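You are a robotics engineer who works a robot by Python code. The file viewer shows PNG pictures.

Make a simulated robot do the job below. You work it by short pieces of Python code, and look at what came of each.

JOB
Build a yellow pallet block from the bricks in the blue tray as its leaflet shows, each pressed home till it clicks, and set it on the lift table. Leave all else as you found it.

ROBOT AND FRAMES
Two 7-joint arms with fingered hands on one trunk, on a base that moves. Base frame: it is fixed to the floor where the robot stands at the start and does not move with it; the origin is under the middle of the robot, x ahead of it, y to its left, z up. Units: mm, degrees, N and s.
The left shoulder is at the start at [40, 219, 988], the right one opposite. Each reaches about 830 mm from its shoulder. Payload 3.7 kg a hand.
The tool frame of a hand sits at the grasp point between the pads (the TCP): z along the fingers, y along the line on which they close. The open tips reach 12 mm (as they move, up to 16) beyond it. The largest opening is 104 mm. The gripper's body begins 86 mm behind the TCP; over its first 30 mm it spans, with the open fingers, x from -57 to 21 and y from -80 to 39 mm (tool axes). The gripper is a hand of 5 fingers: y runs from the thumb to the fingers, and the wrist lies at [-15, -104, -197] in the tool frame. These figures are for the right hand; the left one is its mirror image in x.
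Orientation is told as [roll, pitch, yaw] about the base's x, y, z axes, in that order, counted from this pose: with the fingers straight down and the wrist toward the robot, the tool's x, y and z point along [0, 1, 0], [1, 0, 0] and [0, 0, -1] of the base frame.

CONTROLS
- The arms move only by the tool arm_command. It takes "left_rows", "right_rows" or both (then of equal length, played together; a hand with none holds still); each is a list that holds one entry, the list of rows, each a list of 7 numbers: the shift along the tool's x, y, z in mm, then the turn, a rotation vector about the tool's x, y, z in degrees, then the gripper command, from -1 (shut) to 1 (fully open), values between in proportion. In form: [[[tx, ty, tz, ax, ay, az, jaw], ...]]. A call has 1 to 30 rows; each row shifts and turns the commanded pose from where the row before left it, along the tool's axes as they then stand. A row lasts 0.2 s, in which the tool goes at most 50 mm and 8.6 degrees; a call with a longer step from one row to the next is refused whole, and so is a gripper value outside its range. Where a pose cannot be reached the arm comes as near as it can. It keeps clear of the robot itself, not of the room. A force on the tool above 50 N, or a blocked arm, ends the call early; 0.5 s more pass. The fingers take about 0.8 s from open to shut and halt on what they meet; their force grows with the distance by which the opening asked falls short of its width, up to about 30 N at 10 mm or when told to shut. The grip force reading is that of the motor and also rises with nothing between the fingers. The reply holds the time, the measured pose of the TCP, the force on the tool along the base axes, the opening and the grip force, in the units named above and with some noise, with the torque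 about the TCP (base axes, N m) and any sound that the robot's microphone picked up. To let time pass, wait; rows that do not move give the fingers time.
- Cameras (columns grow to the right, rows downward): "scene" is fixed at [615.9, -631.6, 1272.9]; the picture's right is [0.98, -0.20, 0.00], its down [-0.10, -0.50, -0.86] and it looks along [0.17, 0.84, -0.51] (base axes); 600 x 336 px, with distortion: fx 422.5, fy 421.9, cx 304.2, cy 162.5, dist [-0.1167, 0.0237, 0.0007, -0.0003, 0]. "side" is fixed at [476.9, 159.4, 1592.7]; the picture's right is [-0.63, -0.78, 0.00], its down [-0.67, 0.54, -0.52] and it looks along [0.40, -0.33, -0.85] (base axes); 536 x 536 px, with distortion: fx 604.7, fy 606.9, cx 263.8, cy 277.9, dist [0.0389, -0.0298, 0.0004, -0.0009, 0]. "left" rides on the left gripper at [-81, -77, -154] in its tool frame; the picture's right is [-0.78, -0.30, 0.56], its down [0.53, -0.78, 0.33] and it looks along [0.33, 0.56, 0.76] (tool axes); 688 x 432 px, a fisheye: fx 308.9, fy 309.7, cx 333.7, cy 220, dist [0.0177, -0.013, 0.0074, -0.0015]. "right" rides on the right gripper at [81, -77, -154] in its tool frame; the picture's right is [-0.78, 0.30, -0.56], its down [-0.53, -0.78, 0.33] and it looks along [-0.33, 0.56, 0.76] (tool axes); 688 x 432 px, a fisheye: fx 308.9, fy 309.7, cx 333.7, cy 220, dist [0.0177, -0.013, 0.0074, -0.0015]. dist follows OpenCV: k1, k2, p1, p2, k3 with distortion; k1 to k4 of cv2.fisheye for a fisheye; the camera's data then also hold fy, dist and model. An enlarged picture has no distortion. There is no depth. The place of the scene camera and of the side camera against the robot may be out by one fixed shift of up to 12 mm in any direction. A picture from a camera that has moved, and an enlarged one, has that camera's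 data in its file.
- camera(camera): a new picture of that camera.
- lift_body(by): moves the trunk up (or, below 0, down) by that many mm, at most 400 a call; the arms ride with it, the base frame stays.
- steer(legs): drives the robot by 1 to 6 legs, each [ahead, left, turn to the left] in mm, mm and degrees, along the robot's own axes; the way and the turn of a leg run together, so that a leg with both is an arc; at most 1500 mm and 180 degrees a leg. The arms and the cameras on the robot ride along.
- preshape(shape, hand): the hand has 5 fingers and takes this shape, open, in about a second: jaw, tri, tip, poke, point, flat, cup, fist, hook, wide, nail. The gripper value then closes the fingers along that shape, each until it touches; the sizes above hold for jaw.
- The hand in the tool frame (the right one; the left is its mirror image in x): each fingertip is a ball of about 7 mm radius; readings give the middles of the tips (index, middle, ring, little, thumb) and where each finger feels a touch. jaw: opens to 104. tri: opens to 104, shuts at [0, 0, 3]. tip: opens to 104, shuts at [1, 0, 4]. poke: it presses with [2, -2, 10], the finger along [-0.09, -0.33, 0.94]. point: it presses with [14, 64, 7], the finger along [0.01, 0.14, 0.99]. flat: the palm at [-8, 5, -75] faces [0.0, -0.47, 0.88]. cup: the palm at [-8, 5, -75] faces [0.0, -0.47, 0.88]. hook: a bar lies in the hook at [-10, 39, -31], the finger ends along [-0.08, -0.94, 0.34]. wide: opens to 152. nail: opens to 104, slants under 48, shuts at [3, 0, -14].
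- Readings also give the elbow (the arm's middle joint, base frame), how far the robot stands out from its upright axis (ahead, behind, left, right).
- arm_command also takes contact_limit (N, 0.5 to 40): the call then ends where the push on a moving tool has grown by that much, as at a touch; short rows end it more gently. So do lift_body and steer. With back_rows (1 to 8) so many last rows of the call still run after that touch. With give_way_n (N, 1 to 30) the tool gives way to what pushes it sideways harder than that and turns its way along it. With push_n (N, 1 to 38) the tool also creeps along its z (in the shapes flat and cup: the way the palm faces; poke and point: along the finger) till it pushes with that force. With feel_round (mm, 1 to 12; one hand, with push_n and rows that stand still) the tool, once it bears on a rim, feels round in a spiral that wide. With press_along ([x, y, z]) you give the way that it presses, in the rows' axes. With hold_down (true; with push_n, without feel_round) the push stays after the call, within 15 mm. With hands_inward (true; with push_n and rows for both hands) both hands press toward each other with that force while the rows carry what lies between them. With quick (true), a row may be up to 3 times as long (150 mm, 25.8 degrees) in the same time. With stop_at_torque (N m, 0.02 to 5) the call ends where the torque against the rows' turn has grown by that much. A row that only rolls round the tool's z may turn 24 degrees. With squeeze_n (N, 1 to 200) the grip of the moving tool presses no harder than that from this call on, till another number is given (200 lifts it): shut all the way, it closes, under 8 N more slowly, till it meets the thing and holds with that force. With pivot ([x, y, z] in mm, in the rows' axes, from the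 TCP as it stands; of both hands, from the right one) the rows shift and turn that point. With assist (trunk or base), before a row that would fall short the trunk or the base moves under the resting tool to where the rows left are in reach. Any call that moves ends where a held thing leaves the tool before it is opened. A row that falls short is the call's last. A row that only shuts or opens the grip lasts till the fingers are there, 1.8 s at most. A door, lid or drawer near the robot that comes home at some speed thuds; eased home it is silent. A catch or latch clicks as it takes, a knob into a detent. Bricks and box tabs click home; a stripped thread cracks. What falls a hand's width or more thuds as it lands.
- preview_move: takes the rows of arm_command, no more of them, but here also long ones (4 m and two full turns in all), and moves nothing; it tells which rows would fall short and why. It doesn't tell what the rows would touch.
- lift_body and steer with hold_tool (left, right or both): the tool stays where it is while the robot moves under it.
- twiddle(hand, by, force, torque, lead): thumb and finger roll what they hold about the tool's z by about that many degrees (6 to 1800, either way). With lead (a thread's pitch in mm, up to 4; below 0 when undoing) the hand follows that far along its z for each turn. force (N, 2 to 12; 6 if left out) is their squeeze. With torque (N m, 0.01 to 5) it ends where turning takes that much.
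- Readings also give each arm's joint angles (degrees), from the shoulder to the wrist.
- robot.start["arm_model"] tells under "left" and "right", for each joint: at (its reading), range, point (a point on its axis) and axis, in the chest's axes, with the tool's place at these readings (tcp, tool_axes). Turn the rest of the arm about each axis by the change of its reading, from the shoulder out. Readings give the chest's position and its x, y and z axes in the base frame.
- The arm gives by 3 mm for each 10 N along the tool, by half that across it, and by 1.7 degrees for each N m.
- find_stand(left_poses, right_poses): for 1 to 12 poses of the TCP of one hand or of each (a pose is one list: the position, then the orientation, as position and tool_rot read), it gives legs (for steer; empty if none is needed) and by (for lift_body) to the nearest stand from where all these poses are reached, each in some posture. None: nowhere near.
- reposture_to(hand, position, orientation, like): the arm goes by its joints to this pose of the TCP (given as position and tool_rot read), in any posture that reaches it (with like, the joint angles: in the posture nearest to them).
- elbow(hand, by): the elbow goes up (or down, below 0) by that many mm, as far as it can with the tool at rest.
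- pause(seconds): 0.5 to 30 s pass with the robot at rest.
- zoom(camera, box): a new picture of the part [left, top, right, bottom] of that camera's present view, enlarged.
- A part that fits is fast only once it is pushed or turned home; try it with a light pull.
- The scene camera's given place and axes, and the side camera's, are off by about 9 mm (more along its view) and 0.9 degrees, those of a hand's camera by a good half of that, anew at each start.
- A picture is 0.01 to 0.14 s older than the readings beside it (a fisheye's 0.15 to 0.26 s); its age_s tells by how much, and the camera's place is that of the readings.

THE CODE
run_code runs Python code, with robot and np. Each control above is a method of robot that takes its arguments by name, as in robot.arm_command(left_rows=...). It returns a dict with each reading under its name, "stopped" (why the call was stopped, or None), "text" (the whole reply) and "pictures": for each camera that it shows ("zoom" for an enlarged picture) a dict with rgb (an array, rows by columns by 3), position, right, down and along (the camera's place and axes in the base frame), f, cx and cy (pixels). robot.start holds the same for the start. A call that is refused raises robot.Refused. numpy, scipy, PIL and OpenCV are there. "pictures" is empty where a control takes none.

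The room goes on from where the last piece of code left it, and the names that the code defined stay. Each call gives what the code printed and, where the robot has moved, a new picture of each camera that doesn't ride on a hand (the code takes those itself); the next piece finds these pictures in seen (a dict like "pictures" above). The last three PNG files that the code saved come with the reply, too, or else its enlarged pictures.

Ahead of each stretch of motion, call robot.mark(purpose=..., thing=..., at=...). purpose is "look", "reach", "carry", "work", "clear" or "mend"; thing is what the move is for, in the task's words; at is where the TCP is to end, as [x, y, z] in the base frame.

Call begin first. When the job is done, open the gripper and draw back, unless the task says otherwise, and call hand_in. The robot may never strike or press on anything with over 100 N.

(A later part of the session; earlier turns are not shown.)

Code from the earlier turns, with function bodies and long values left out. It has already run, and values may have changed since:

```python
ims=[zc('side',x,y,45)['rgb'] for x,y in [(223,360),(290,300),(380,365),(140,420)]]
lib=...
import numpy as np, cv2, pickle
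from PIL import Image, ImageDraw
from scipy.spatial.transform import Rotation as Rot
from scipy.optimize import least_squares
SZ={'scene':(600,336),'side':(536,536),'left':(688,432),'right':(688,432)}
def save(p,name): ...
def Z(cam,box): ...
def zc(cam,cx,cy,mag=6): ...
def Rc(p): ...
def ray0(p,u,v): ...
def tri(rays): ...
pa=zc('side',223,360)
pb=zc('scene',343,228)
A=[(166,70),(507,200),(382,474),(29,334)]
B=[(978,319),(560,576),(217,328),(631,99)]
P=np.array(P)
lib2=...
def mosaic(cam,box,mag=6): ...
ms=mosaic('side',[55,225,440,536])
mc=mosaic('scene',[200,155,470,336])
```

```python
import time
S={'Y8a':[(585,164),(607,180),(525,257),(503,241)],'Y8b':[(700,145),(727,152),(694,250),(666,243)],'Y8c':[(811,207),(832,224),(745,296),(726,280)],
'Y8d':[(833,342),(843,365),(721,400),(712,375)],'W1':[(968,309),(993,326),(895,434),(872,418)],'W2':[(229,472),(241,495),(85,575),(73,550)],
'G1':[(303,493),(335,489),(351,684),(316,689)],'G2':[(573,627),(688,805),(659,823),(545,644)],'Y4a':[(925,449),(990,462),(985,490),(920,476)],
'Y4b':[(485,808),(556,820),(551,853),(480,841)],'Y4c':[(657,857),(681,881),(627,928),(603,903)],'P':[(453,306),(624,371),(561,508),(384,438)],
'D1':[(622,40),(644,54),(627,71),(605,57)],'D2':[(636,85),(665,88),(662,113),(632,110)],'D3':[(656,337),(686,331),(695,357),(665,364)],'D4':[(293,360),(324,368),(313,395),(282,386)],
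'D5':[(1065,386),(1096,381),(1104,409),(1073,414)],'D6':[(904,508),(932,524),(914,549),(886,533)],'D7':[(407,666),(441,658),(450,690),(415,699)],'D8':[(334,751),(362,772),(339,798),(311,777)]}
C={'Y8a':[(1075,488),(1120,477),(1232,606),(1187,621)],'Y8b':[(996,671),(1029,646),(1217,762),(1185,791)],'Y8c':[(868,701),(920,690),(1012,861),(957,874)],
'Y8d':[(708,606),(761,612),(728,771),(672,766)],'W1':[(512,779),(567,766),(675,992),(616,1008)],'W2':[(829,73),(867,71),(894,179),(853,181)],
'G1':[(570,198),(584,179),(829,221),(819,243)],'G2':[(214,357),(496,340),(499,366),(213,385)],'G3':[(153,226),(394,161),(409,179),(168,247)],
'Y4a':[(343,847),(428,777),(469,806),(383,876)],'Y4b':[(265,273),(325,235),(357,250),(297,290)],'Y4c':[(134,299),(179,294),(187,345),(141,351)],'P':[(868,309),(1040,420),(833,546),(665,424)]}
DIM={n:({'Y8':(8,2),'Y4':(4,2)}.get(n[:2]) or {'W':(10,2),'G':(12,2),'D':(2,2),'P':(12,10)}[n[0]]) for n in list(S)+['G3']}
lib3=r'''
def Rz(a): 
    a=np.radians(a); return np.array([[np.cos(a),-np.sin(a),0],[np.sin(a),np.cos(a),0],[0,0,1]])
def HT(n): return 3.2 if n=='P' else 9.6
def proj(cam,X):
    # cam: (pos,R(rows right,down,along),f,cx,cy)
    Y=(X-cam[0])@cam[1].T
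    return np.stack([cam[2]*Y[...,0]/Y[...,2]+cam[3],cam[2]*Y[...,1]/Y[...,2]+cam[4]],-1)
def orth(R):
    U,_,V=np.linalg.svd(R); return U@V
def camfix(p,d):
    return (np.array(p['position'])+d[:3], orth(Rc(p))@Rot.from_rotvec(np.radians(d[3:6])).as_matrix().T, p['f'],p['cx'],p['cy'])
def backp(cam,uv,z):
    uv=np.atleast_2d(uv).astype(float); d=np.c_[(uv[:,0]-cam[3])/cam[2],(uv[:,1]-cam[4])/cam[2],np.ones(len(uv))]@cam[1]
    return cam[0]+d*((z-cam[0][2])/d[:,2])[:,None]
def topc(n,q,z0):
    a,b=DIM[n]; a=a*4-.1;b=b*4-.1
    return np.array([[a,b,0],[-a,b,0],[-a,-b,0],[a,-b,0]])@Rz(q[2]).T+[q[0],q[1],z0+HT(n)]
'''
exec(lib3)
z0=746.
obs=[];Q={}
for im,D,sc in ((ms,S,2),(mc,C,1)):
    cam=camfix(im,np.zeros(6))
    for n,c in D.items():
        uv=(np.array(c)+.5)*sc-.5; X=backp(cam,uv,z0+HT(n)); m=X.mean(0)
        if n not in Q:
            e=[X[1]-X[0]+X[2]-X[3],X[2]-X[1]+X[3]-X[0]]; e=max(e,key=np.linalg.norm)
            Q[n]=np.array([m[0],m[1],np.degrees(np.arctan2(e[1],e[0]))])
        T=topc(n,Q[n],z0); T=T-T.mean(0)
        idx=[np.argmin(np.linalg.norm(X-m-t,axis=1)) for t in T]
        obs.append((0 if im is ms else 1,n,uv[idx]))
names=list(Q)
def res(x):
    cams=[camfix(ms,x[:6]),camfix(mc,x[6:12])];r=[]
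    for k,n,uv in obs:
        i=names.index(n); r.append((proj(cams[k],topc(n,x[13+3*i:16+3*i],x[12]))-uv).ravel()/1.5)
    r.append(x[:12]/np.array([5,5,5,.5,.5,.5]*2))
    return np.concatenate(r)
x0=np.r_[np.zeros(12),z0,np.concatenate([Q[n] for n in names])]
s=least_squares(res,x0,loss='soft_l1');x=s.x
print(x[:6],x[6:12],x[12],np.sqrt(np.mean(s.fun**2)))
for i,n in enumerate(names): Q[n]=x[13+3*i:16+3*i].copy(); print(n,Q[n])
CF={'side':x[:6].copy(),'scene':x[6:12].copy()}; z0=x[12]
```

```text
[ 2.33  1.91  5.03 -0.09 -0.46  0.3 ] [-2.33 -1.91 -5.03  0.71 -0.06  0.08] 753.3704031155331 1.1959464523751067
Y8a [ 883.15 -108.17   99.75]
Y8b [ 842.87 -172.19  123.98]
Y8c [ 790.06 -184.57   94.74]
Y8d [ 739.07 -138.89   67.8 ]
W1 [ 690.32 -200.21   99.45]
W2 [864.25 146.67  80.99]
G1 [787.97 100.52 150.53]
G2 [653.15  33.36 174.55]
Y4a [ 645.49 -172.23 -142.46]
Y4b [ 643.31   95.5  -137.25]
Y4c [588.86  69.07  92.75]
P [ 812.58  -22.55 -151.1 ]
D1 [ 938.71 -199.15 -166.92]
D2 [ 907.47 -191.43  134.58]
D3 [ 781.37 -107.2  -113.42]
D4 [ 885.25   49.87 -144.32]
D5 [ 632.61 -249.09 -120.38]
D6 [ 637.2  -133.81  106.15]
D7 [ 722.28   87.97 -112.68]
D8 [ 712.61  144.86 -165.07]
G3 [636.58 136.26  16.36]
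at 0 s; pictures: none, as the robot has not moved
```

```python
lib4=r'''
SH=1.7; SR=2.4
def model(n,step=1.0,studs=True,nst=12):
    a,b=DIM[n]; A=a*4-.1; B=b*4-.1; h=HT(n); P=[];T=[];N1=[];N2=[];K=[]
    def seg(p,q,n1,n2,k):
        p=np.array(p,float);q=np.array(q,float);L=np.linalg.norm(q-p);m=max(2,int((L-1.6)/step))
        for s in np.linspace(.9,L-.9,m): P.append(p+(q-p)*s/L);T.append((q-p)/L);N1.append(n1);N2.append(n2);K.append(k)
    c=[(A,B),(-A,B),(-A,-B),(A,-B)]; ns=[(0,1,0),(-1,0,0),(0,-1,0),(1,0,0)]
    for i in range(4):
        p,q=c[i],c[(i+1)%4]
        seg((*p,h),(*q,h),(0,0,1),ns[i],0); seg((*p,0),(*q,0),ns[i],ns[i],1); seg((*p,0),(*p,h),ns[i],ns[i-1],2)
    if studs:
        for i in range(a):
            for j in range(b):
                for t in np.arange(nst)*2*np.pi/nst:
                    P.append([(i-(a-1)/2)*8+SR*np.cos(t),(j-(b-1)/2)*8+SR*np.sin(t),h+SH]);T.append([-np.sin(t),np.cos(t),0]);N1.append((0,0,1));N2.append((np.cos(t),np.sin(t),0));K.append(3)
    return [np.array(v,float) for v in (P,T,N1,N2,K)]
_M={}
def getmodel(n):
    k=(DIM[n],HT(n))
    if k not in _M: _M[k]=model(n)
    return _M[k]
def hitbox(o,X,R,t,n,grow=0.,top=0.):
    a,b=DIM[n]; lo=np.array([-a*4+.15-grow,-b*4+.15-grow,0.05]); hi=np.array([a*4-.15+grow,b*4-.15+grow,HT(n)-.05+top])
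    O=(o-t)@R; D=(X-t)@R-O; D[np.abs(D)<1e-9]=1e-9
    t1=(lo-O)/D;t2=(hi-O)/D; tn=np.minimum(t1,t2).max(1); tf=np.maximum(t1,t2).min(1)
    return (tn<tf)&(tn<1-1e-4)&(tf>0)
def vis(n,R,t,cam,occ=()):
    P,T,N1,N2,K=getmodel(n); X=P@R.T+t; v=cam[0]-X; v/=np.linalg.norm(v,axis=1)[:,None]
    d1=((N1@R.T)*v).sum(1); d2=((N2@R.T)*v).sum(1)
    ok=(d1>.08)|(d2>.08)
    # far top edges may be hidden by studs
    tall=(K==0)&(d2<0)
    if tall.any():
        vl=v@R; a,b=DIM[n]
        for hh in (0.6,1.2,SH):
            q=P+vl*(hh/np.maximum(vl[:,2],.05))[:,None]
            dx=(q[:,0]+a*4)%8-4; dy=(q[:,1]+b*4)%8-4
            ok&=~(tall&(np.hypot(dx,dy)<SR+.5)&(abs(q[:,0])<a*4)&(abs(q[:,1])<b*4))
    for (m,Ro,to) in occ: ok&=~hitbox(cam[0],X,Ro,to,m,0.,1.2)
    return ok
def prep(p):
    if 'F' not in p:
        p['F']=cv2.GaussianBlur(np.sqrt(p['rgb'].astype(np.float32)+4)*14,(0,0),0.7)
    return p['F']
def search(p,cam,X,T,r,thr=2.5,mask=None):
    F=prep(p); uv=proj(cam,X); tt=proj(cam,X+T*.1)-uv; tt/=np.linalg.norm(tt,axis=1)[:,None]+1e-9; nn=np.c_[-tt[:,1],tt[:,0]]
    s=np.arange(-r-1,r+1.01,.5); H,W=F.shape[:2]
    ins=(uv[:,0]>r+4)&(uv[:,0]<W-r-5)&(uv[:,1]>r+4)&(uv[:,1]<H-r-5)
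    if len(uv)==0: return uv,nn,np.zeros(0,bool),np.zeros(0)
    g=0
    for o in (-1,0,1):
        xy=(uv+tt*o)[:,None,:]+s[None,:,None]*nn[:,None,:]
        g=g+cv2.remap(F,xy[...,0].astype(np.float32),xy[...,1].astype(np.float32),cv2.INTER_LINEAR)/3
    G=np.linalg.norm(g[:,2:]-g[:,:-2],axis=2)/np.sqrt(3); s=s[1:-1]
    pk=np.zeros_like(G); pk[:,1:-1]=np.where((G[:,1:-1]>=G[:,:-2])&(G[:,1:-1]>G[:,2:]),G[:,1:-1],0)
    sc=np.minimum(pk,25)*np.exp(-.5*(s/(r*.7))**2); i=np.clip(sc.argmax(1),1,len(s)-2); I=np.arange(len(i))
    a,b,c=G[I,i-1],G[I,i],G[I,i+1]; off=s[i]+.5*np.clip(.5*(a-c)/np.minimum(a-2*b+c,-1e-6),-1,1)
    ok=ins&(pk[I,i]>thr)
    if mask is not None:
        ii=np.clip(uv.round().astype(int),0,[W-1,H-1]); ok&=mask[ii[:,1],ii[:,0]]
    return uv+nn*off[:,None],nn,ok,b
def efit(x0,views,objs,radii=(6,4,3,2,2),prior=None,kinds=(0,1,2,3),verbose=False):
    """views: list of (pic, camfun(x)); objs(x,k)-> list of (name,R,t,fit?)"""
    x=np.array(x0,float)
    for r in radii:
        M=[]
        for k,(p,cf) in enumerate(views):
            cam=cf(x); ob=objs(x,k)
            for j,(n,R,t,use) in enumerate(ob):
                if not use: continue
                P,T,_,_,K=getmodel(n)
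                occ=[(m,Ro,to) for i,(m,Ro,to,_) in enumerate(ob) if i!=j and np.linalg.norm(to-t)<130]
                ok=vis(n,R,t,cam,occ)&np.isin(K,kinds)
                if not ok.any(): continue
                uv,nn,g,w=search(p,cam,P[ok]@R.T+t,T[ok]@R.T,r*p.get('rs',1),mask=p.get('mask'))
                if g.any(): M.append((k,j,P[ok][g],uv[g],nn[g],np.where(K[ok][g]==1,.5,1.)*np.minimum(w[g]/8,1)**.5*p.get('w',1),ok.sum()))
        def res(y):
            cams=[cf(y) for _,cf in views]; obs={k:objs(y,k) for k in set(m[0] for m in M)}; out=[]
            for k,j,P,uv,nn,w,_ in M:
                n,R,t,_=obs[k][j]; out.append(((proj(cams[k],P@R.T+t)-uv)*nn).sum(1)*w)
            if prior is not None: out.append(prior(y))
            return np.concatenate(out)
        npri=0 if prior is None else len(prior(x))
        for it in range(4):
            f=res(x); J=np.stack([(res(x+e*1e-3)-f)/1e-3 for e in np.eye(len(x))],1)
            w=1/(1+(f/(.25*r))**2)
            if npri: w[-npri:]=1
            Hs=J.T@(J*w[:,None])+1e-6*np.eye(len(x)); x=x-np.linalg.solve(Hs,J.T@(w*f))
    f=res(x); ff=f[:len(f)-npri]
    return x,dict(rms=float(np.sqrt(np.mean(ff**2))),inl=float(np.mean(abs(ff)<.7)),n=[(m[0],m[1],len(m[2]),int(m[6])) for m in M],sd=np.sqrt(np.diag(np.linalg.inv(Hs))),f=ff)
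def overlay(p,cam,ob,sc=2,box=None,col=(255,0,0)):
    im=p['rgb']; x0=y0=0
    if box is not None:
        x0,y0,x1,y1=[int(v) for v in box]; x0=max(x0,0);y0=max(y0,0); im=im[y0:y1,x0:x1]
    im=cv2.resize(im,None,fx=sc,fy=sc,interpolation=cv2.INTER_CUBIC)
    for j,(n,R,t,use) in enumerate(ob):
        if not use: continue
        P=getmodel(n)[0]; ok=vis(n,R,t,cam,[(m,Ro,to) for i,(m,Ro,to,_) in enumerate(ob) if i!=j and np.linalg.norm(to-t)<130])
        uv=(proj(cam,P[ok]@R.T+t)-[x0,y0]+.5)*sc-.5
        for u,v in uv:
            if 0<=u<im.shape[1] and 0<=v<im.shape[0]: cv2.circle(im,(int(round(u*16)),int(round(v*16))),14,col,-1,cv2.LINE_AA,4)
    return im
def flat(n,q,z): return (n,Rz(q[2]),np.array([q[0],q[1],z]),True)
'''
exec(lib4)
xs=np.r_[CF['side'],CF['scene'],z0,np.concatenate([Q[n] for n in names])]
views=[(ms,lambda x:camfix(ms,x[:6])),(mc,lambda x:camfix(mc,x[6:12]))]
objs=lambda x,k:[flat(n,x[13+3*i:16+3*i],x[12]) for i,n in enumerate(names)]
t=time.time()
xs,info=efit(xs,views,objs,prior=lambda x:x[:12]/np.array([5,5,5,.5,.5,.5]*2))
print(time.time()-t,info['rms'],info['inl']);print(xs[:6],xs[6:12],xs[12])
for i,n in enumerate(names): print(n,xs[13+3*i:16+3*i],xs[13+3*i:16+3*i]-Q[n])
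save(overlay(ms,views[0][1](xs),objs(xs,0),1.5,(1100,50,2250,1150)),'a.png')
save(overlay(mc,views[1][1](xs),objs(xs,1),1.5,(600,200,1550,900)),'b.png')
```

```text
9.619851350784302 0.48429977797783963 0.8566457898399443
[ 3.13  0.14  4.67 -0.07 -0.28  0.32] [-3.13 -0.14 -4.67  0.79  0.07  0.12] 756.3294939498165
Y8a [ 879.37 -107.98  100.2 ] [-3.78  0.19  0.45]
Y8b [ 839.45 -171.5   123.89] [-3.43  0.68 -0.08]
Y8c [ 786.94 -184.09   94.88] [-3.11  0.49  0.14]
Y8d [ 736.13 -138.48   67.64] [-2.94  0.41 -0.16]
W1 [ 687.5  -199.73   99.77] [-2.83  0.47  0.32]
W2 [860.42 145.87  81.07] [-3.83 -0.8   0.07]
G1 [784.5   99.79 150.63] [-3.47 -0.73  0.1 ]
G2 [650.45  33.05 174.21] [-2.71 -0.31 -0.34]
Y4a [ 642.83 -171.31 -142.86] [-2.66  0.92 -0.4 ]
Y4b [ 640.28   95.37 -137.73] [-3.03 -0.13 -0.48]
Y4c [585.88  69.13  92.31] [-2.98  0.06 -0.44]
P [ 809.28  -22.24 -151.12] [-3.3   0.31 -0.02]
D1 [ 934.79 -198.42 -164.59] [-3.92  0.73  2.32]
D2 [ 903.51 -190.41  128.24] [-3.96  1.02 -6.35]
D3 [ 778.15 -106.94 -111.33] [-3.22  0.26  2.09]
D4 [ 881.11   50.06 -144.76] [-4.13  0.19 -0.43]
D5 [ 630.85 -247.57 -119.02] [-1.76  1.53  1.36]
D6 [ 634.74 -133.59  105.19] [-2.47  0.22 -0.96]
D7 [ 718.89   87.77 -109.79] [-3.39 -0.2   2.89]
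D8 [ 710.    144.36 -164.7 ] [-2.6  -0.5   0.36]
G3 [633.42 136.46  16.17] [-3.16  0.2  -0.19]
at 0 s; pictures: a.png, b.png
```

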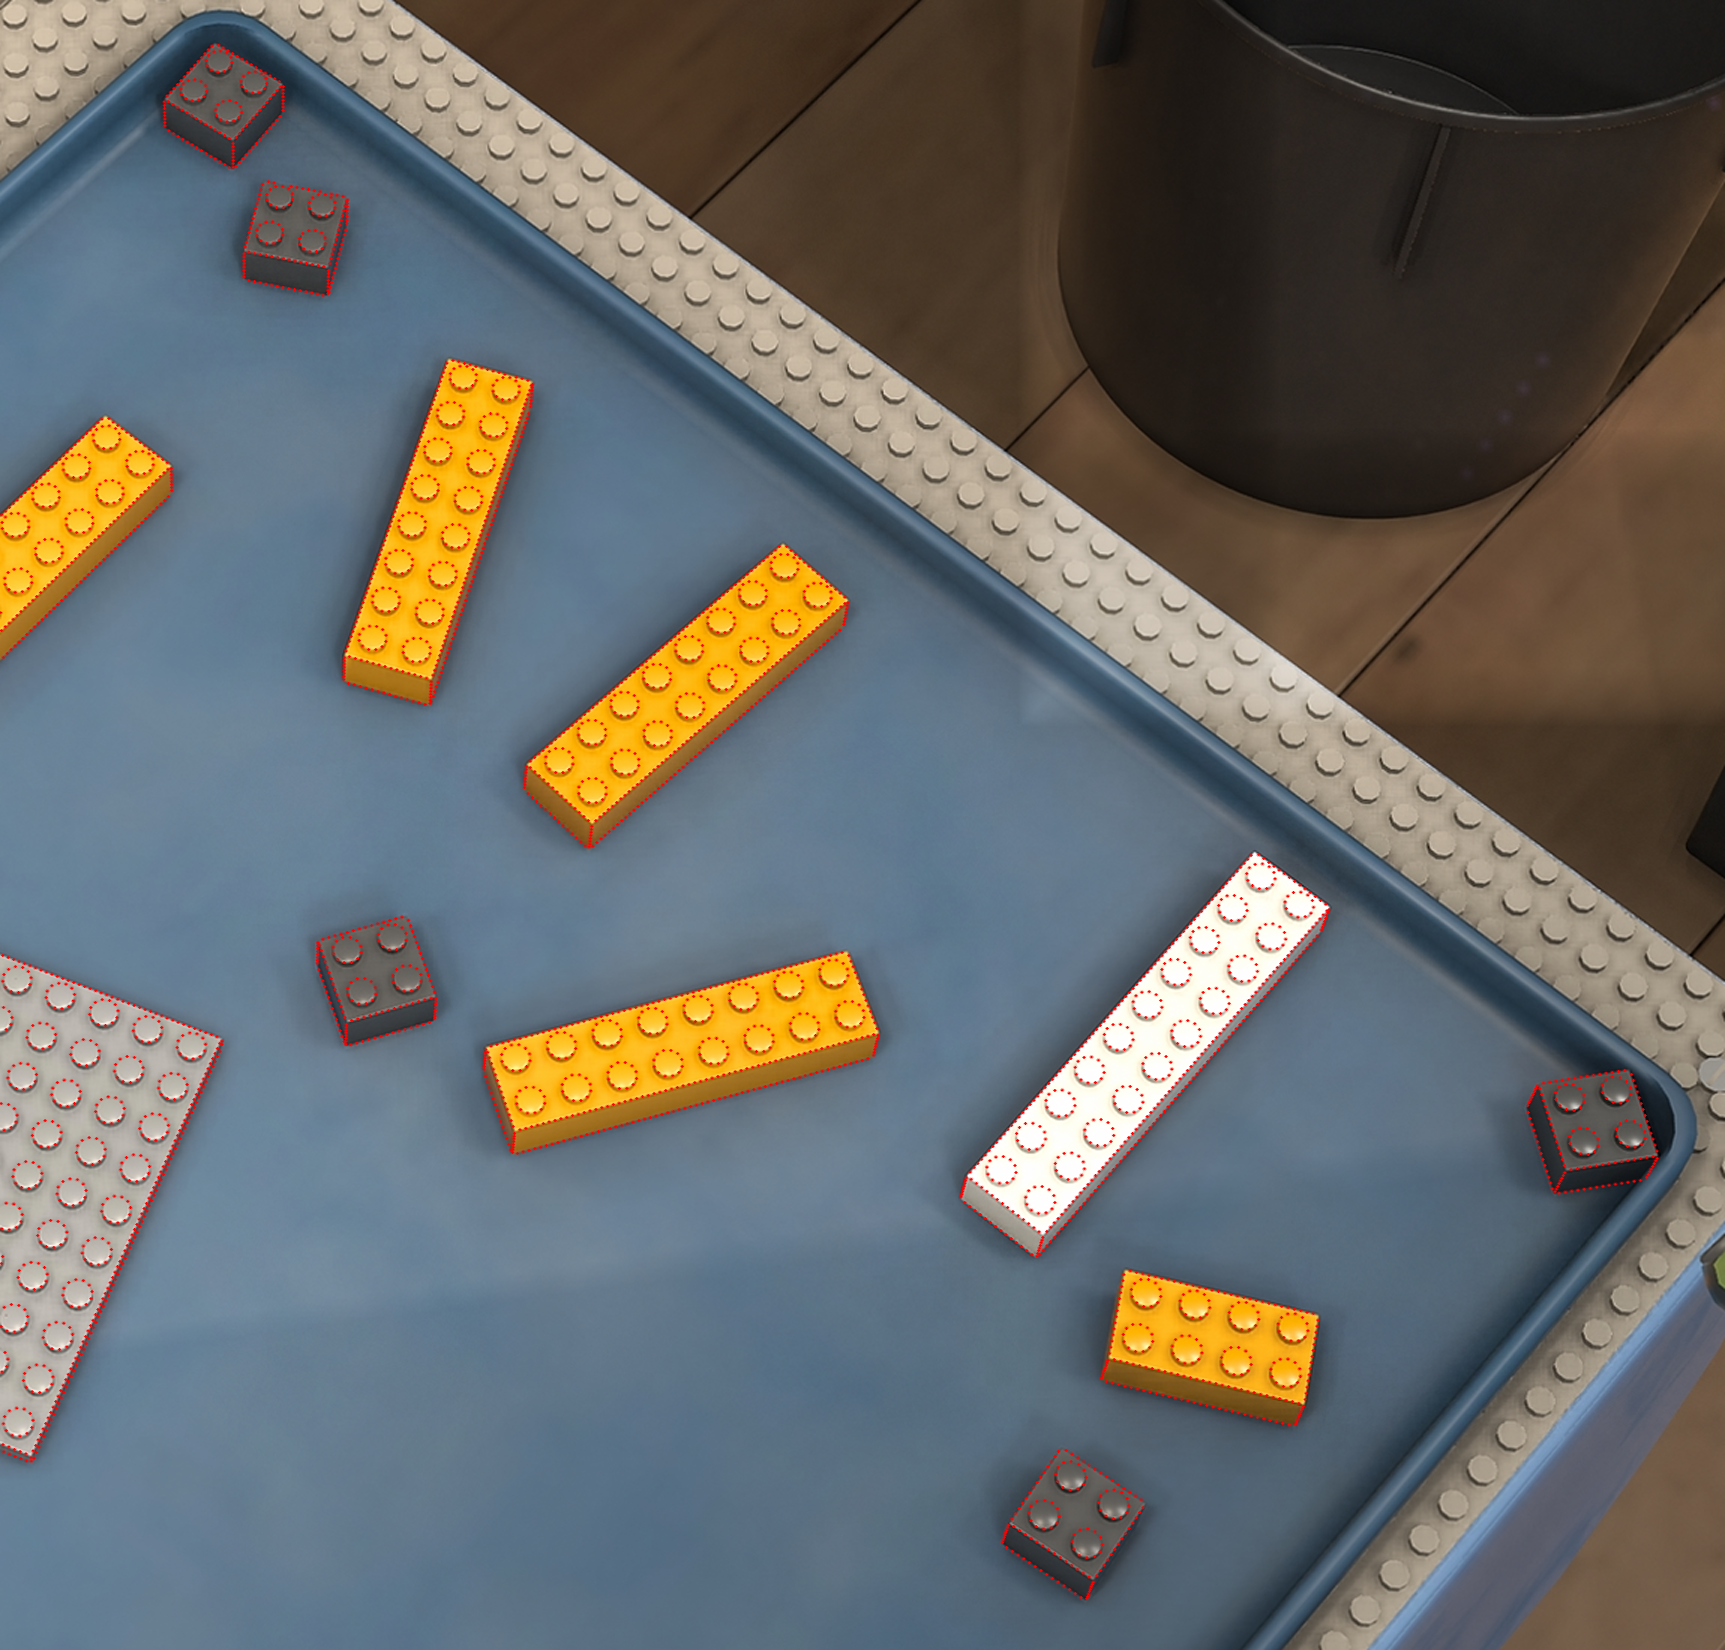

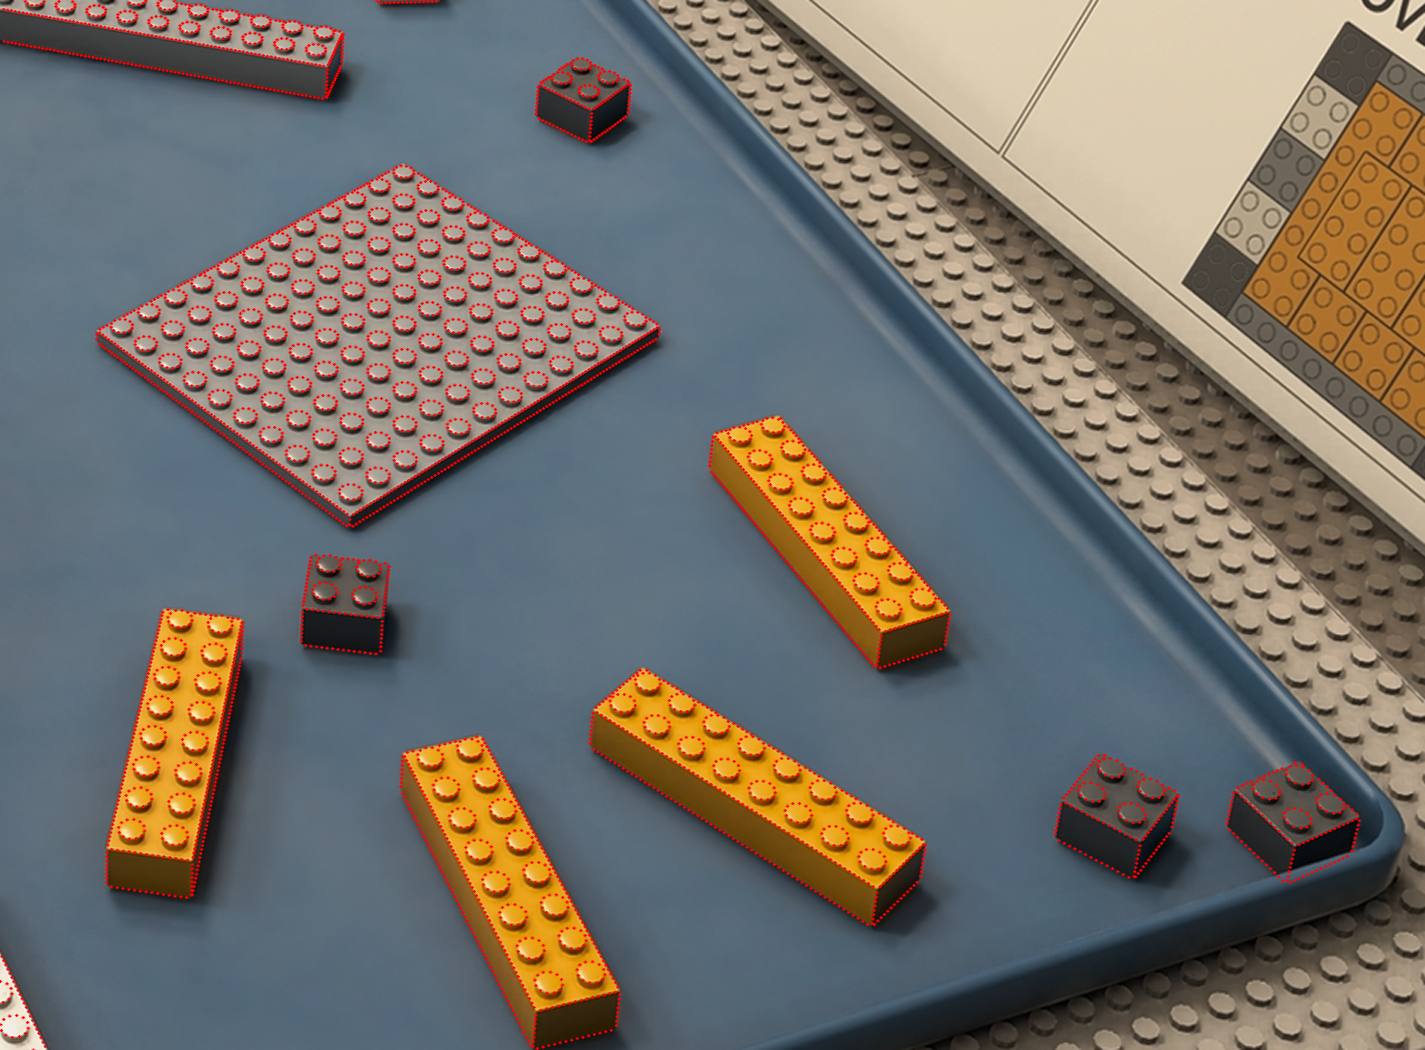

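```python
CF={'side':xs[:6].copy(),'scene':xs[6:12].copy()}; z0=xs[12]
for i,n in enumerate(names): Q[n]=xs[13+3*i:16+3*i].copy()
def ortho(p,cam,z,xr,yr,s=3):
    X,Y=np.meshgrid(np.arange(xr[1],xr[0],-1/s),np.arange(yr[1],yr[0],-1/s),indexing='ij')
    uv=proj(cam,np.stack([X,Y,np.full_like(X,z)],-1)).astype(np.float32)
    im=cv2.remap(p['rgb'],uv[...,0],uv[...,1],cv2.INTER_CUBIC)
    st=50 if xr[1]-xr[0]>200 else 10
    for x in range(int(np.ceil(xr[0]/st))*st,int(xr[1]),st):
        r=int((xr[1]-x)*s); cv2.line(im,(0,r),(12,r),(255,0,0),1); cv2.putText(im,str(x),(14,r+4),0,.45,(255,0,0),1)
    for y in range(int(np.ceil(yr[0]/st))*st,int(yr[1]),st):
        c=int((yr[1]-y)*s); cv2.line(im,(c,0),(c,12),(255,0,0),1); cv2.putText(im,str(y),(c-14,26),0,.45,(255,0,0),1)
    return im
cs=camfix(ms,CF['side']); cc=camfix(mc,CF['scene'])
a=ortho(ms,cs,z0+9,(530,1010),(-310,230),2.2); b=ortho(mc,cc,z0+9,(530,1010),(-310,230),2.2)
save(a,'a.png'); save(b,'b.png')
l=robot.camera(camera='left')['pictures']['left']; r=robot.camera(camera='right')['pictures']['right']
save(np.vstack([l['rgb'],r['rgb']]),'c.png')
print({k:v for k,v in r.items() if k!='rgb'})
```

```text
{'position': array([ 428.9, -107. , 1061.6]), 'right': array([ 0.3 , -0.78,  0.56]), 'down': array([-0.78, -0.53, -0.33]), 'along': array([ 0.56, -0.34, -0.76]), 'f': 308.9, 'cx': 333.7, 'cy': 220.0, 'fy': 309.7, 'dist': array([ 0.02, -0.01,  0.01, -0.  ]), 'model': 'fisheye', 'age_s': 0.205}
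at 0 s; pictures: a.png, b.png, c.png
```

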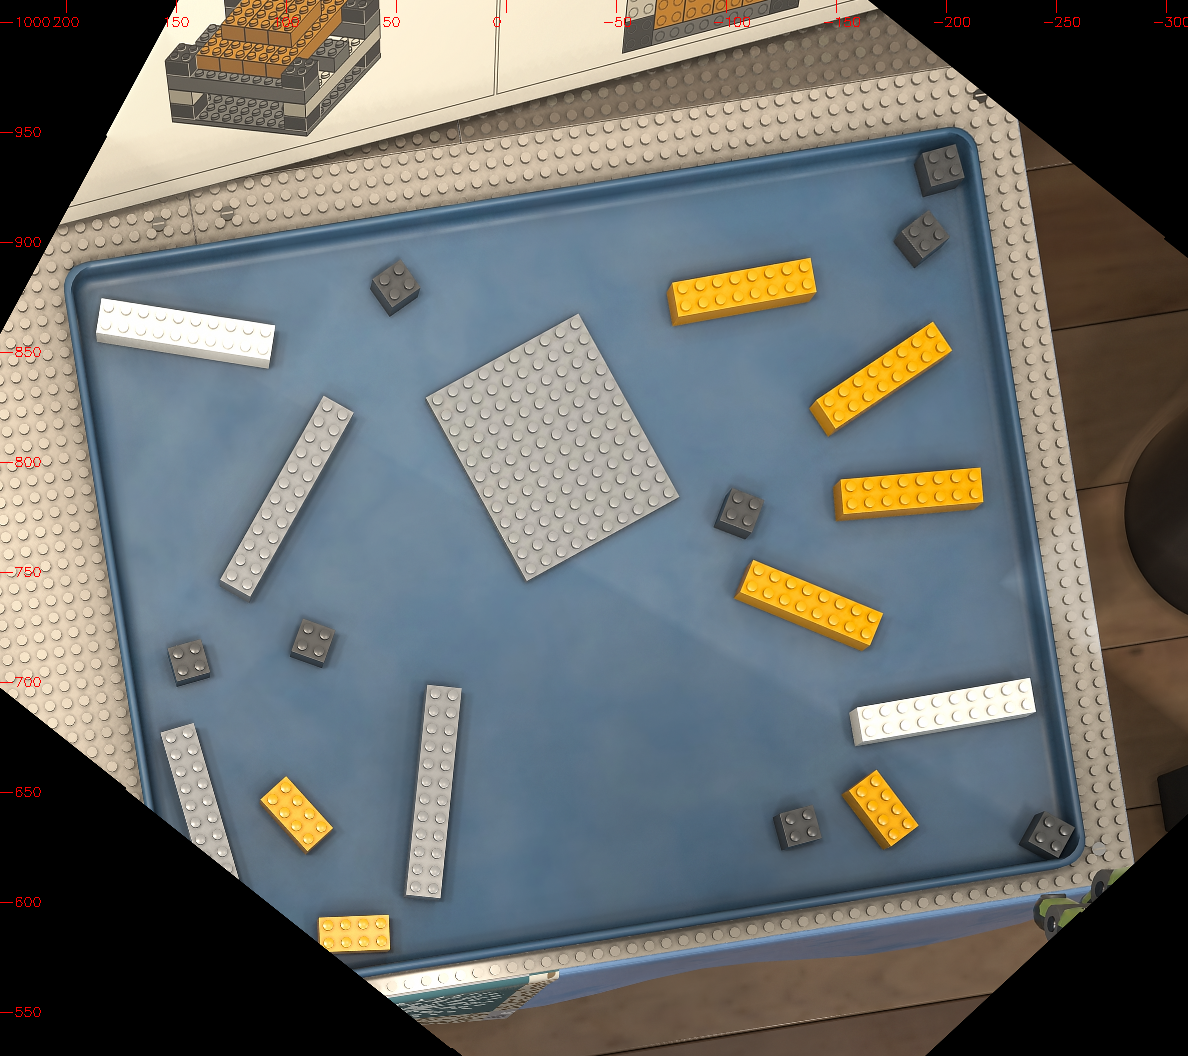

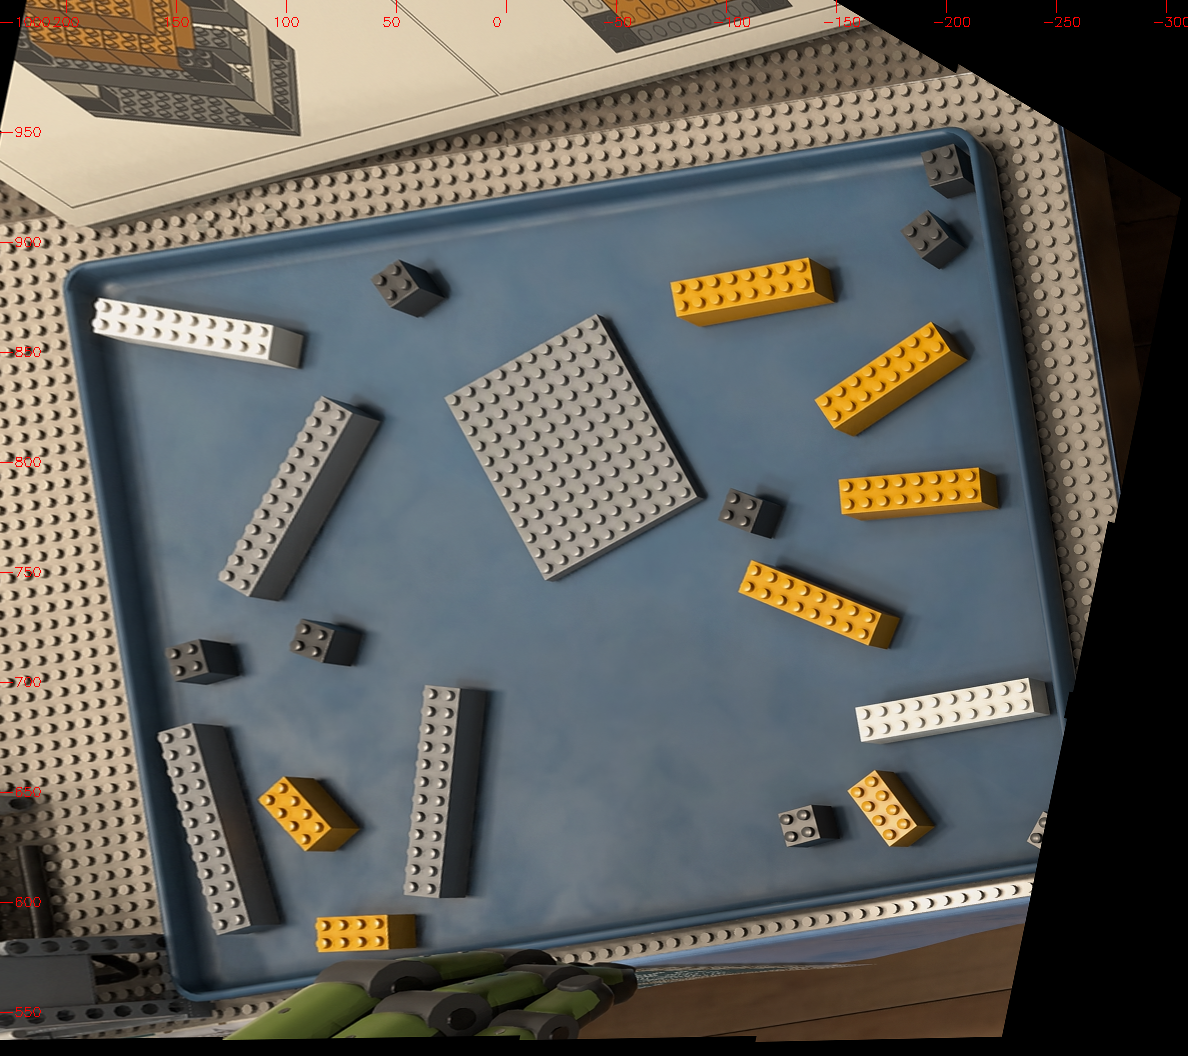

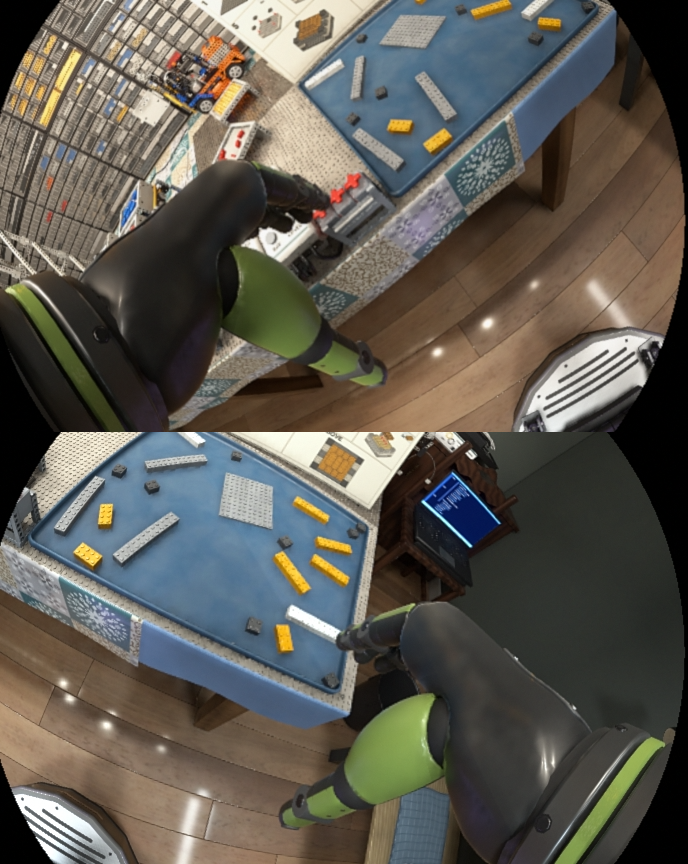

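```python
for cam,(u,v) in (('right',(247,68)),('left',(412,32))):
    for mag in (6,3):
        p=zc(cam,u,v,mag); print({k:v for k,v in p.items() if k!='rgb'},p['rgb'].shape)
pr=zc('right',247,68,3); pl=zc('left',412,72,3)
save(np.vstack([pr['rgb'],pl['rgb']]),'a.png')
r=robot.zoom(camera='right',box=[250,150,480,294]); print(r['text'],r.keys())
save(r['pictures']['zoom'],'b.png')
```

```text
{'position': array([ 428.9, -107. , 1061.6]), 'right': array([ 0.3 , -0.78,  0.56]), 'down': array([-0.78, -0.53, -0.33]), 'along': array([ 0.56, -0.34, -0.76]), 'f': 1444.6, 'cx': 833.7, 'cy': 1171.9, 'age_s': 0.205, 'cam': 'right'} (688, 688, 3)
{'position': array([ 428.9, -107. , 1061.6]), 'right': array([ 0.3 , -0.78,  0.56]), 'down': array([-0.78, -0.53, -0.33]), 'along': array([ 0.56, -0.34, -0.76]), 'f': 644.6, 'cx': 616.7, 'cy': 760.3, 'age_s': 0.205, 'cam': 'right'} (688, 688, 3)
{'position': array([ 346.7,   90.4, 1057.6]), 'right': array([-0.3 , -0.78, -0.56]), 'down': array([-0.78,  0.54, -0.33]), 'along': array([ 0.56,  0.33, -0.76]), 'f': 1384.8, 'cx': -103.5, 'cy': 1343.0, 'age_s': 0.221, 'cam': 'left'} (688, 688, 3)
{'position': array([ 346.7,   90.4, 1057.6]), 'right': array([-0.3 , -0.78, -0.56]), 'down': array([-0.78,  0.54, -0.33]), 'along': array([ 0.56,  0.33, -0.76]), 'f': 658.9, 'cx': 94.4, 'cy': 763.4, 'age_s': 0.221, 'cam': 'left'} (688, 688, 3)
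2.77 times; it has an f, cx and cy of its own dict_keys(['stopped', 'text', '2.77 times; it has an f, cx and cy of its own', 'pictures'])
at 0 s; pictures: a.png, b.png
```

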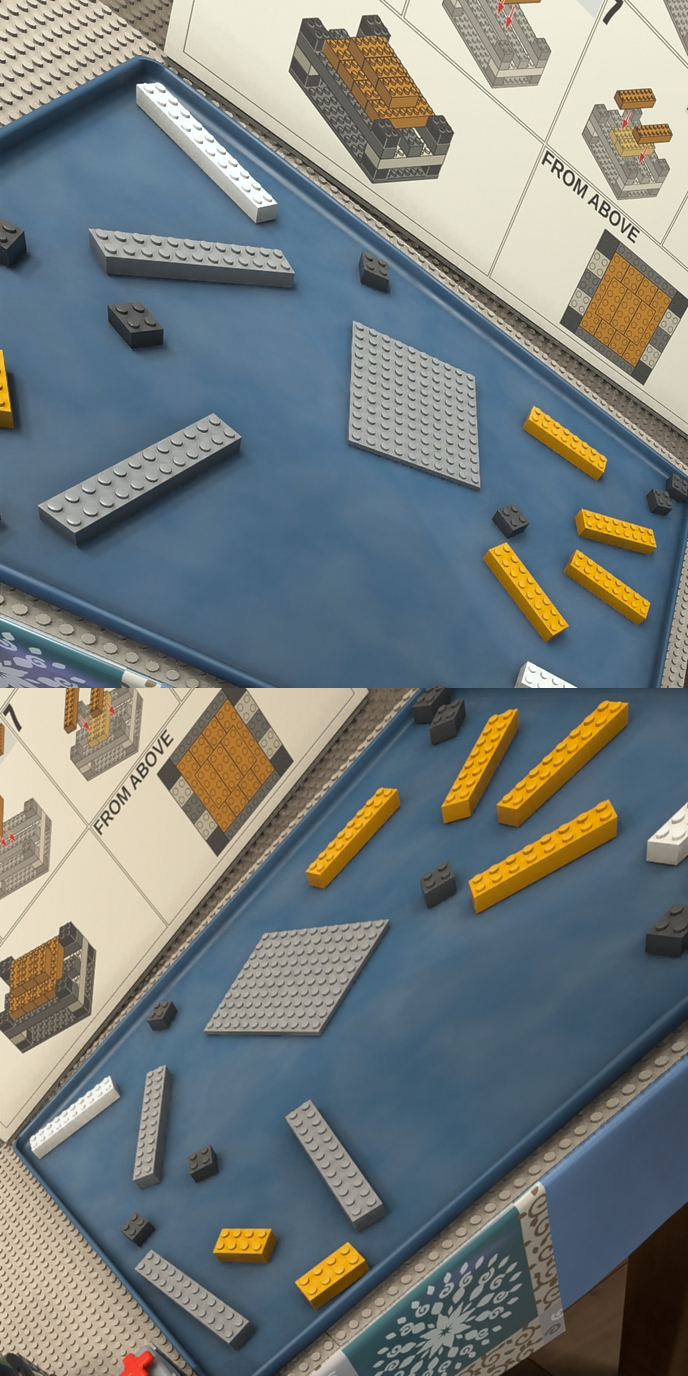

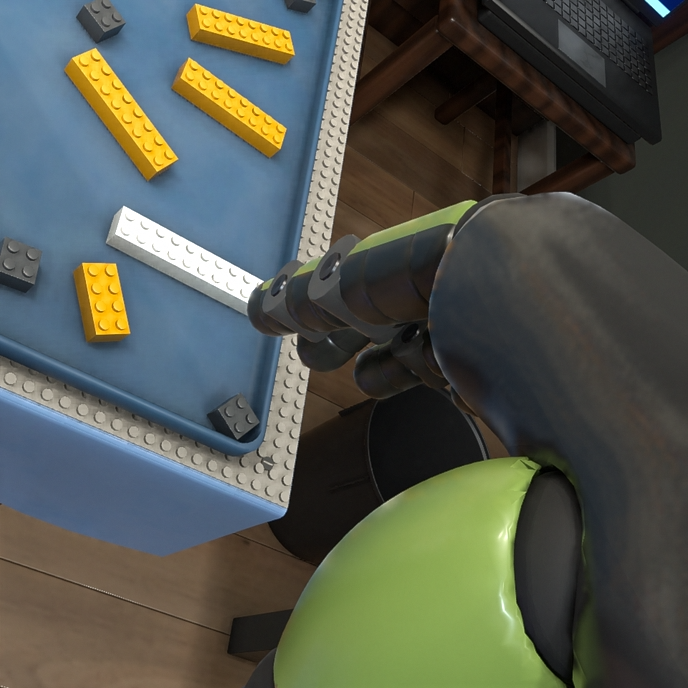

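```python
OB=[flat(n,Q[n],z0) for n in names]
def initcam(p,pts):
    cam=camfix(p,np.zeros(6)); X=[];U=[]
    for n,uvs in pts.items():
        T=topc(n,Q[n],z0); pu=proj(cam,T); uvs=np.array(uvs,float); off=uvs.mean(0)-pu.mean(0)
        for t,u in zip(T,pu): X.append(t);U.append(uvs[np.argmin(np.linalg.norm(uvs-u-off,axis=1))])
    X=np.array(X);U=np.array(U)
    s=least_squares(lambda d:np.r_[(proj(camfix(p,d),X)-U).ravel(),d[:3]/10],np.zeros(6),loss='soft_l1'); return s.x
dr=initcam(pr,{'P':[(354,321),(475,375),(480,486),(349,442)],'G2':[(215,413),(241,440),(76,533),(38,507)],'W2':[(137,86),(158,82),(277,204),(259,208)]})
dl=initcam(pl,{'P':[(262,245),(389,232),(321,344),(205,343)],'G2':[(286,421),(310,412),(384,515),(356,529)],'Y4b':[(217,541),(277,540),(269,564),(213,562)]})
print(dr,dl)
HC={}
for cam,d,pp,boxes in (('right',dr,pr,[(247,68),(300,130),(120,100),(170,50)]),('left',dl,pl,[(412,50),(400,130),(500,40)])):
    ps=[pp]+[zc(cam,u,v,5) for u,v in boxes]
    for q in ps: q['w']=1
    d,info=efit(d,[(q,(lambda x,q=q:camfix(q,x))) for q in ps],lambda x,k:OB,radii=(5,4,3,2,2))
    print(cam,d,info['rms'],info['inl'],info['sd']); HC[cam]=(d,ps[0])
```

```text
[18.83  0.01  2.09  0.15 -0.03  0.52] [14.85 10.73  4.03  0.06  0.11 -0.17]
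right [17.67  1.17  0.63 -0.09 -0.32  0.52] 0.5227320477982554 0.8651276544977332 [0.03 0.04 0.03 0.   0.   0.  ]
left [14.16  6.04  1.8   0.43 -0.13  0.13] 0.5521808247653543 0.832368329264039 [0.03 0.04 0.05 0.   0.01 0.  ]
at 0 s; pictures: 096_zoom.png, 097_zoom.png, 098_zoom.png
```

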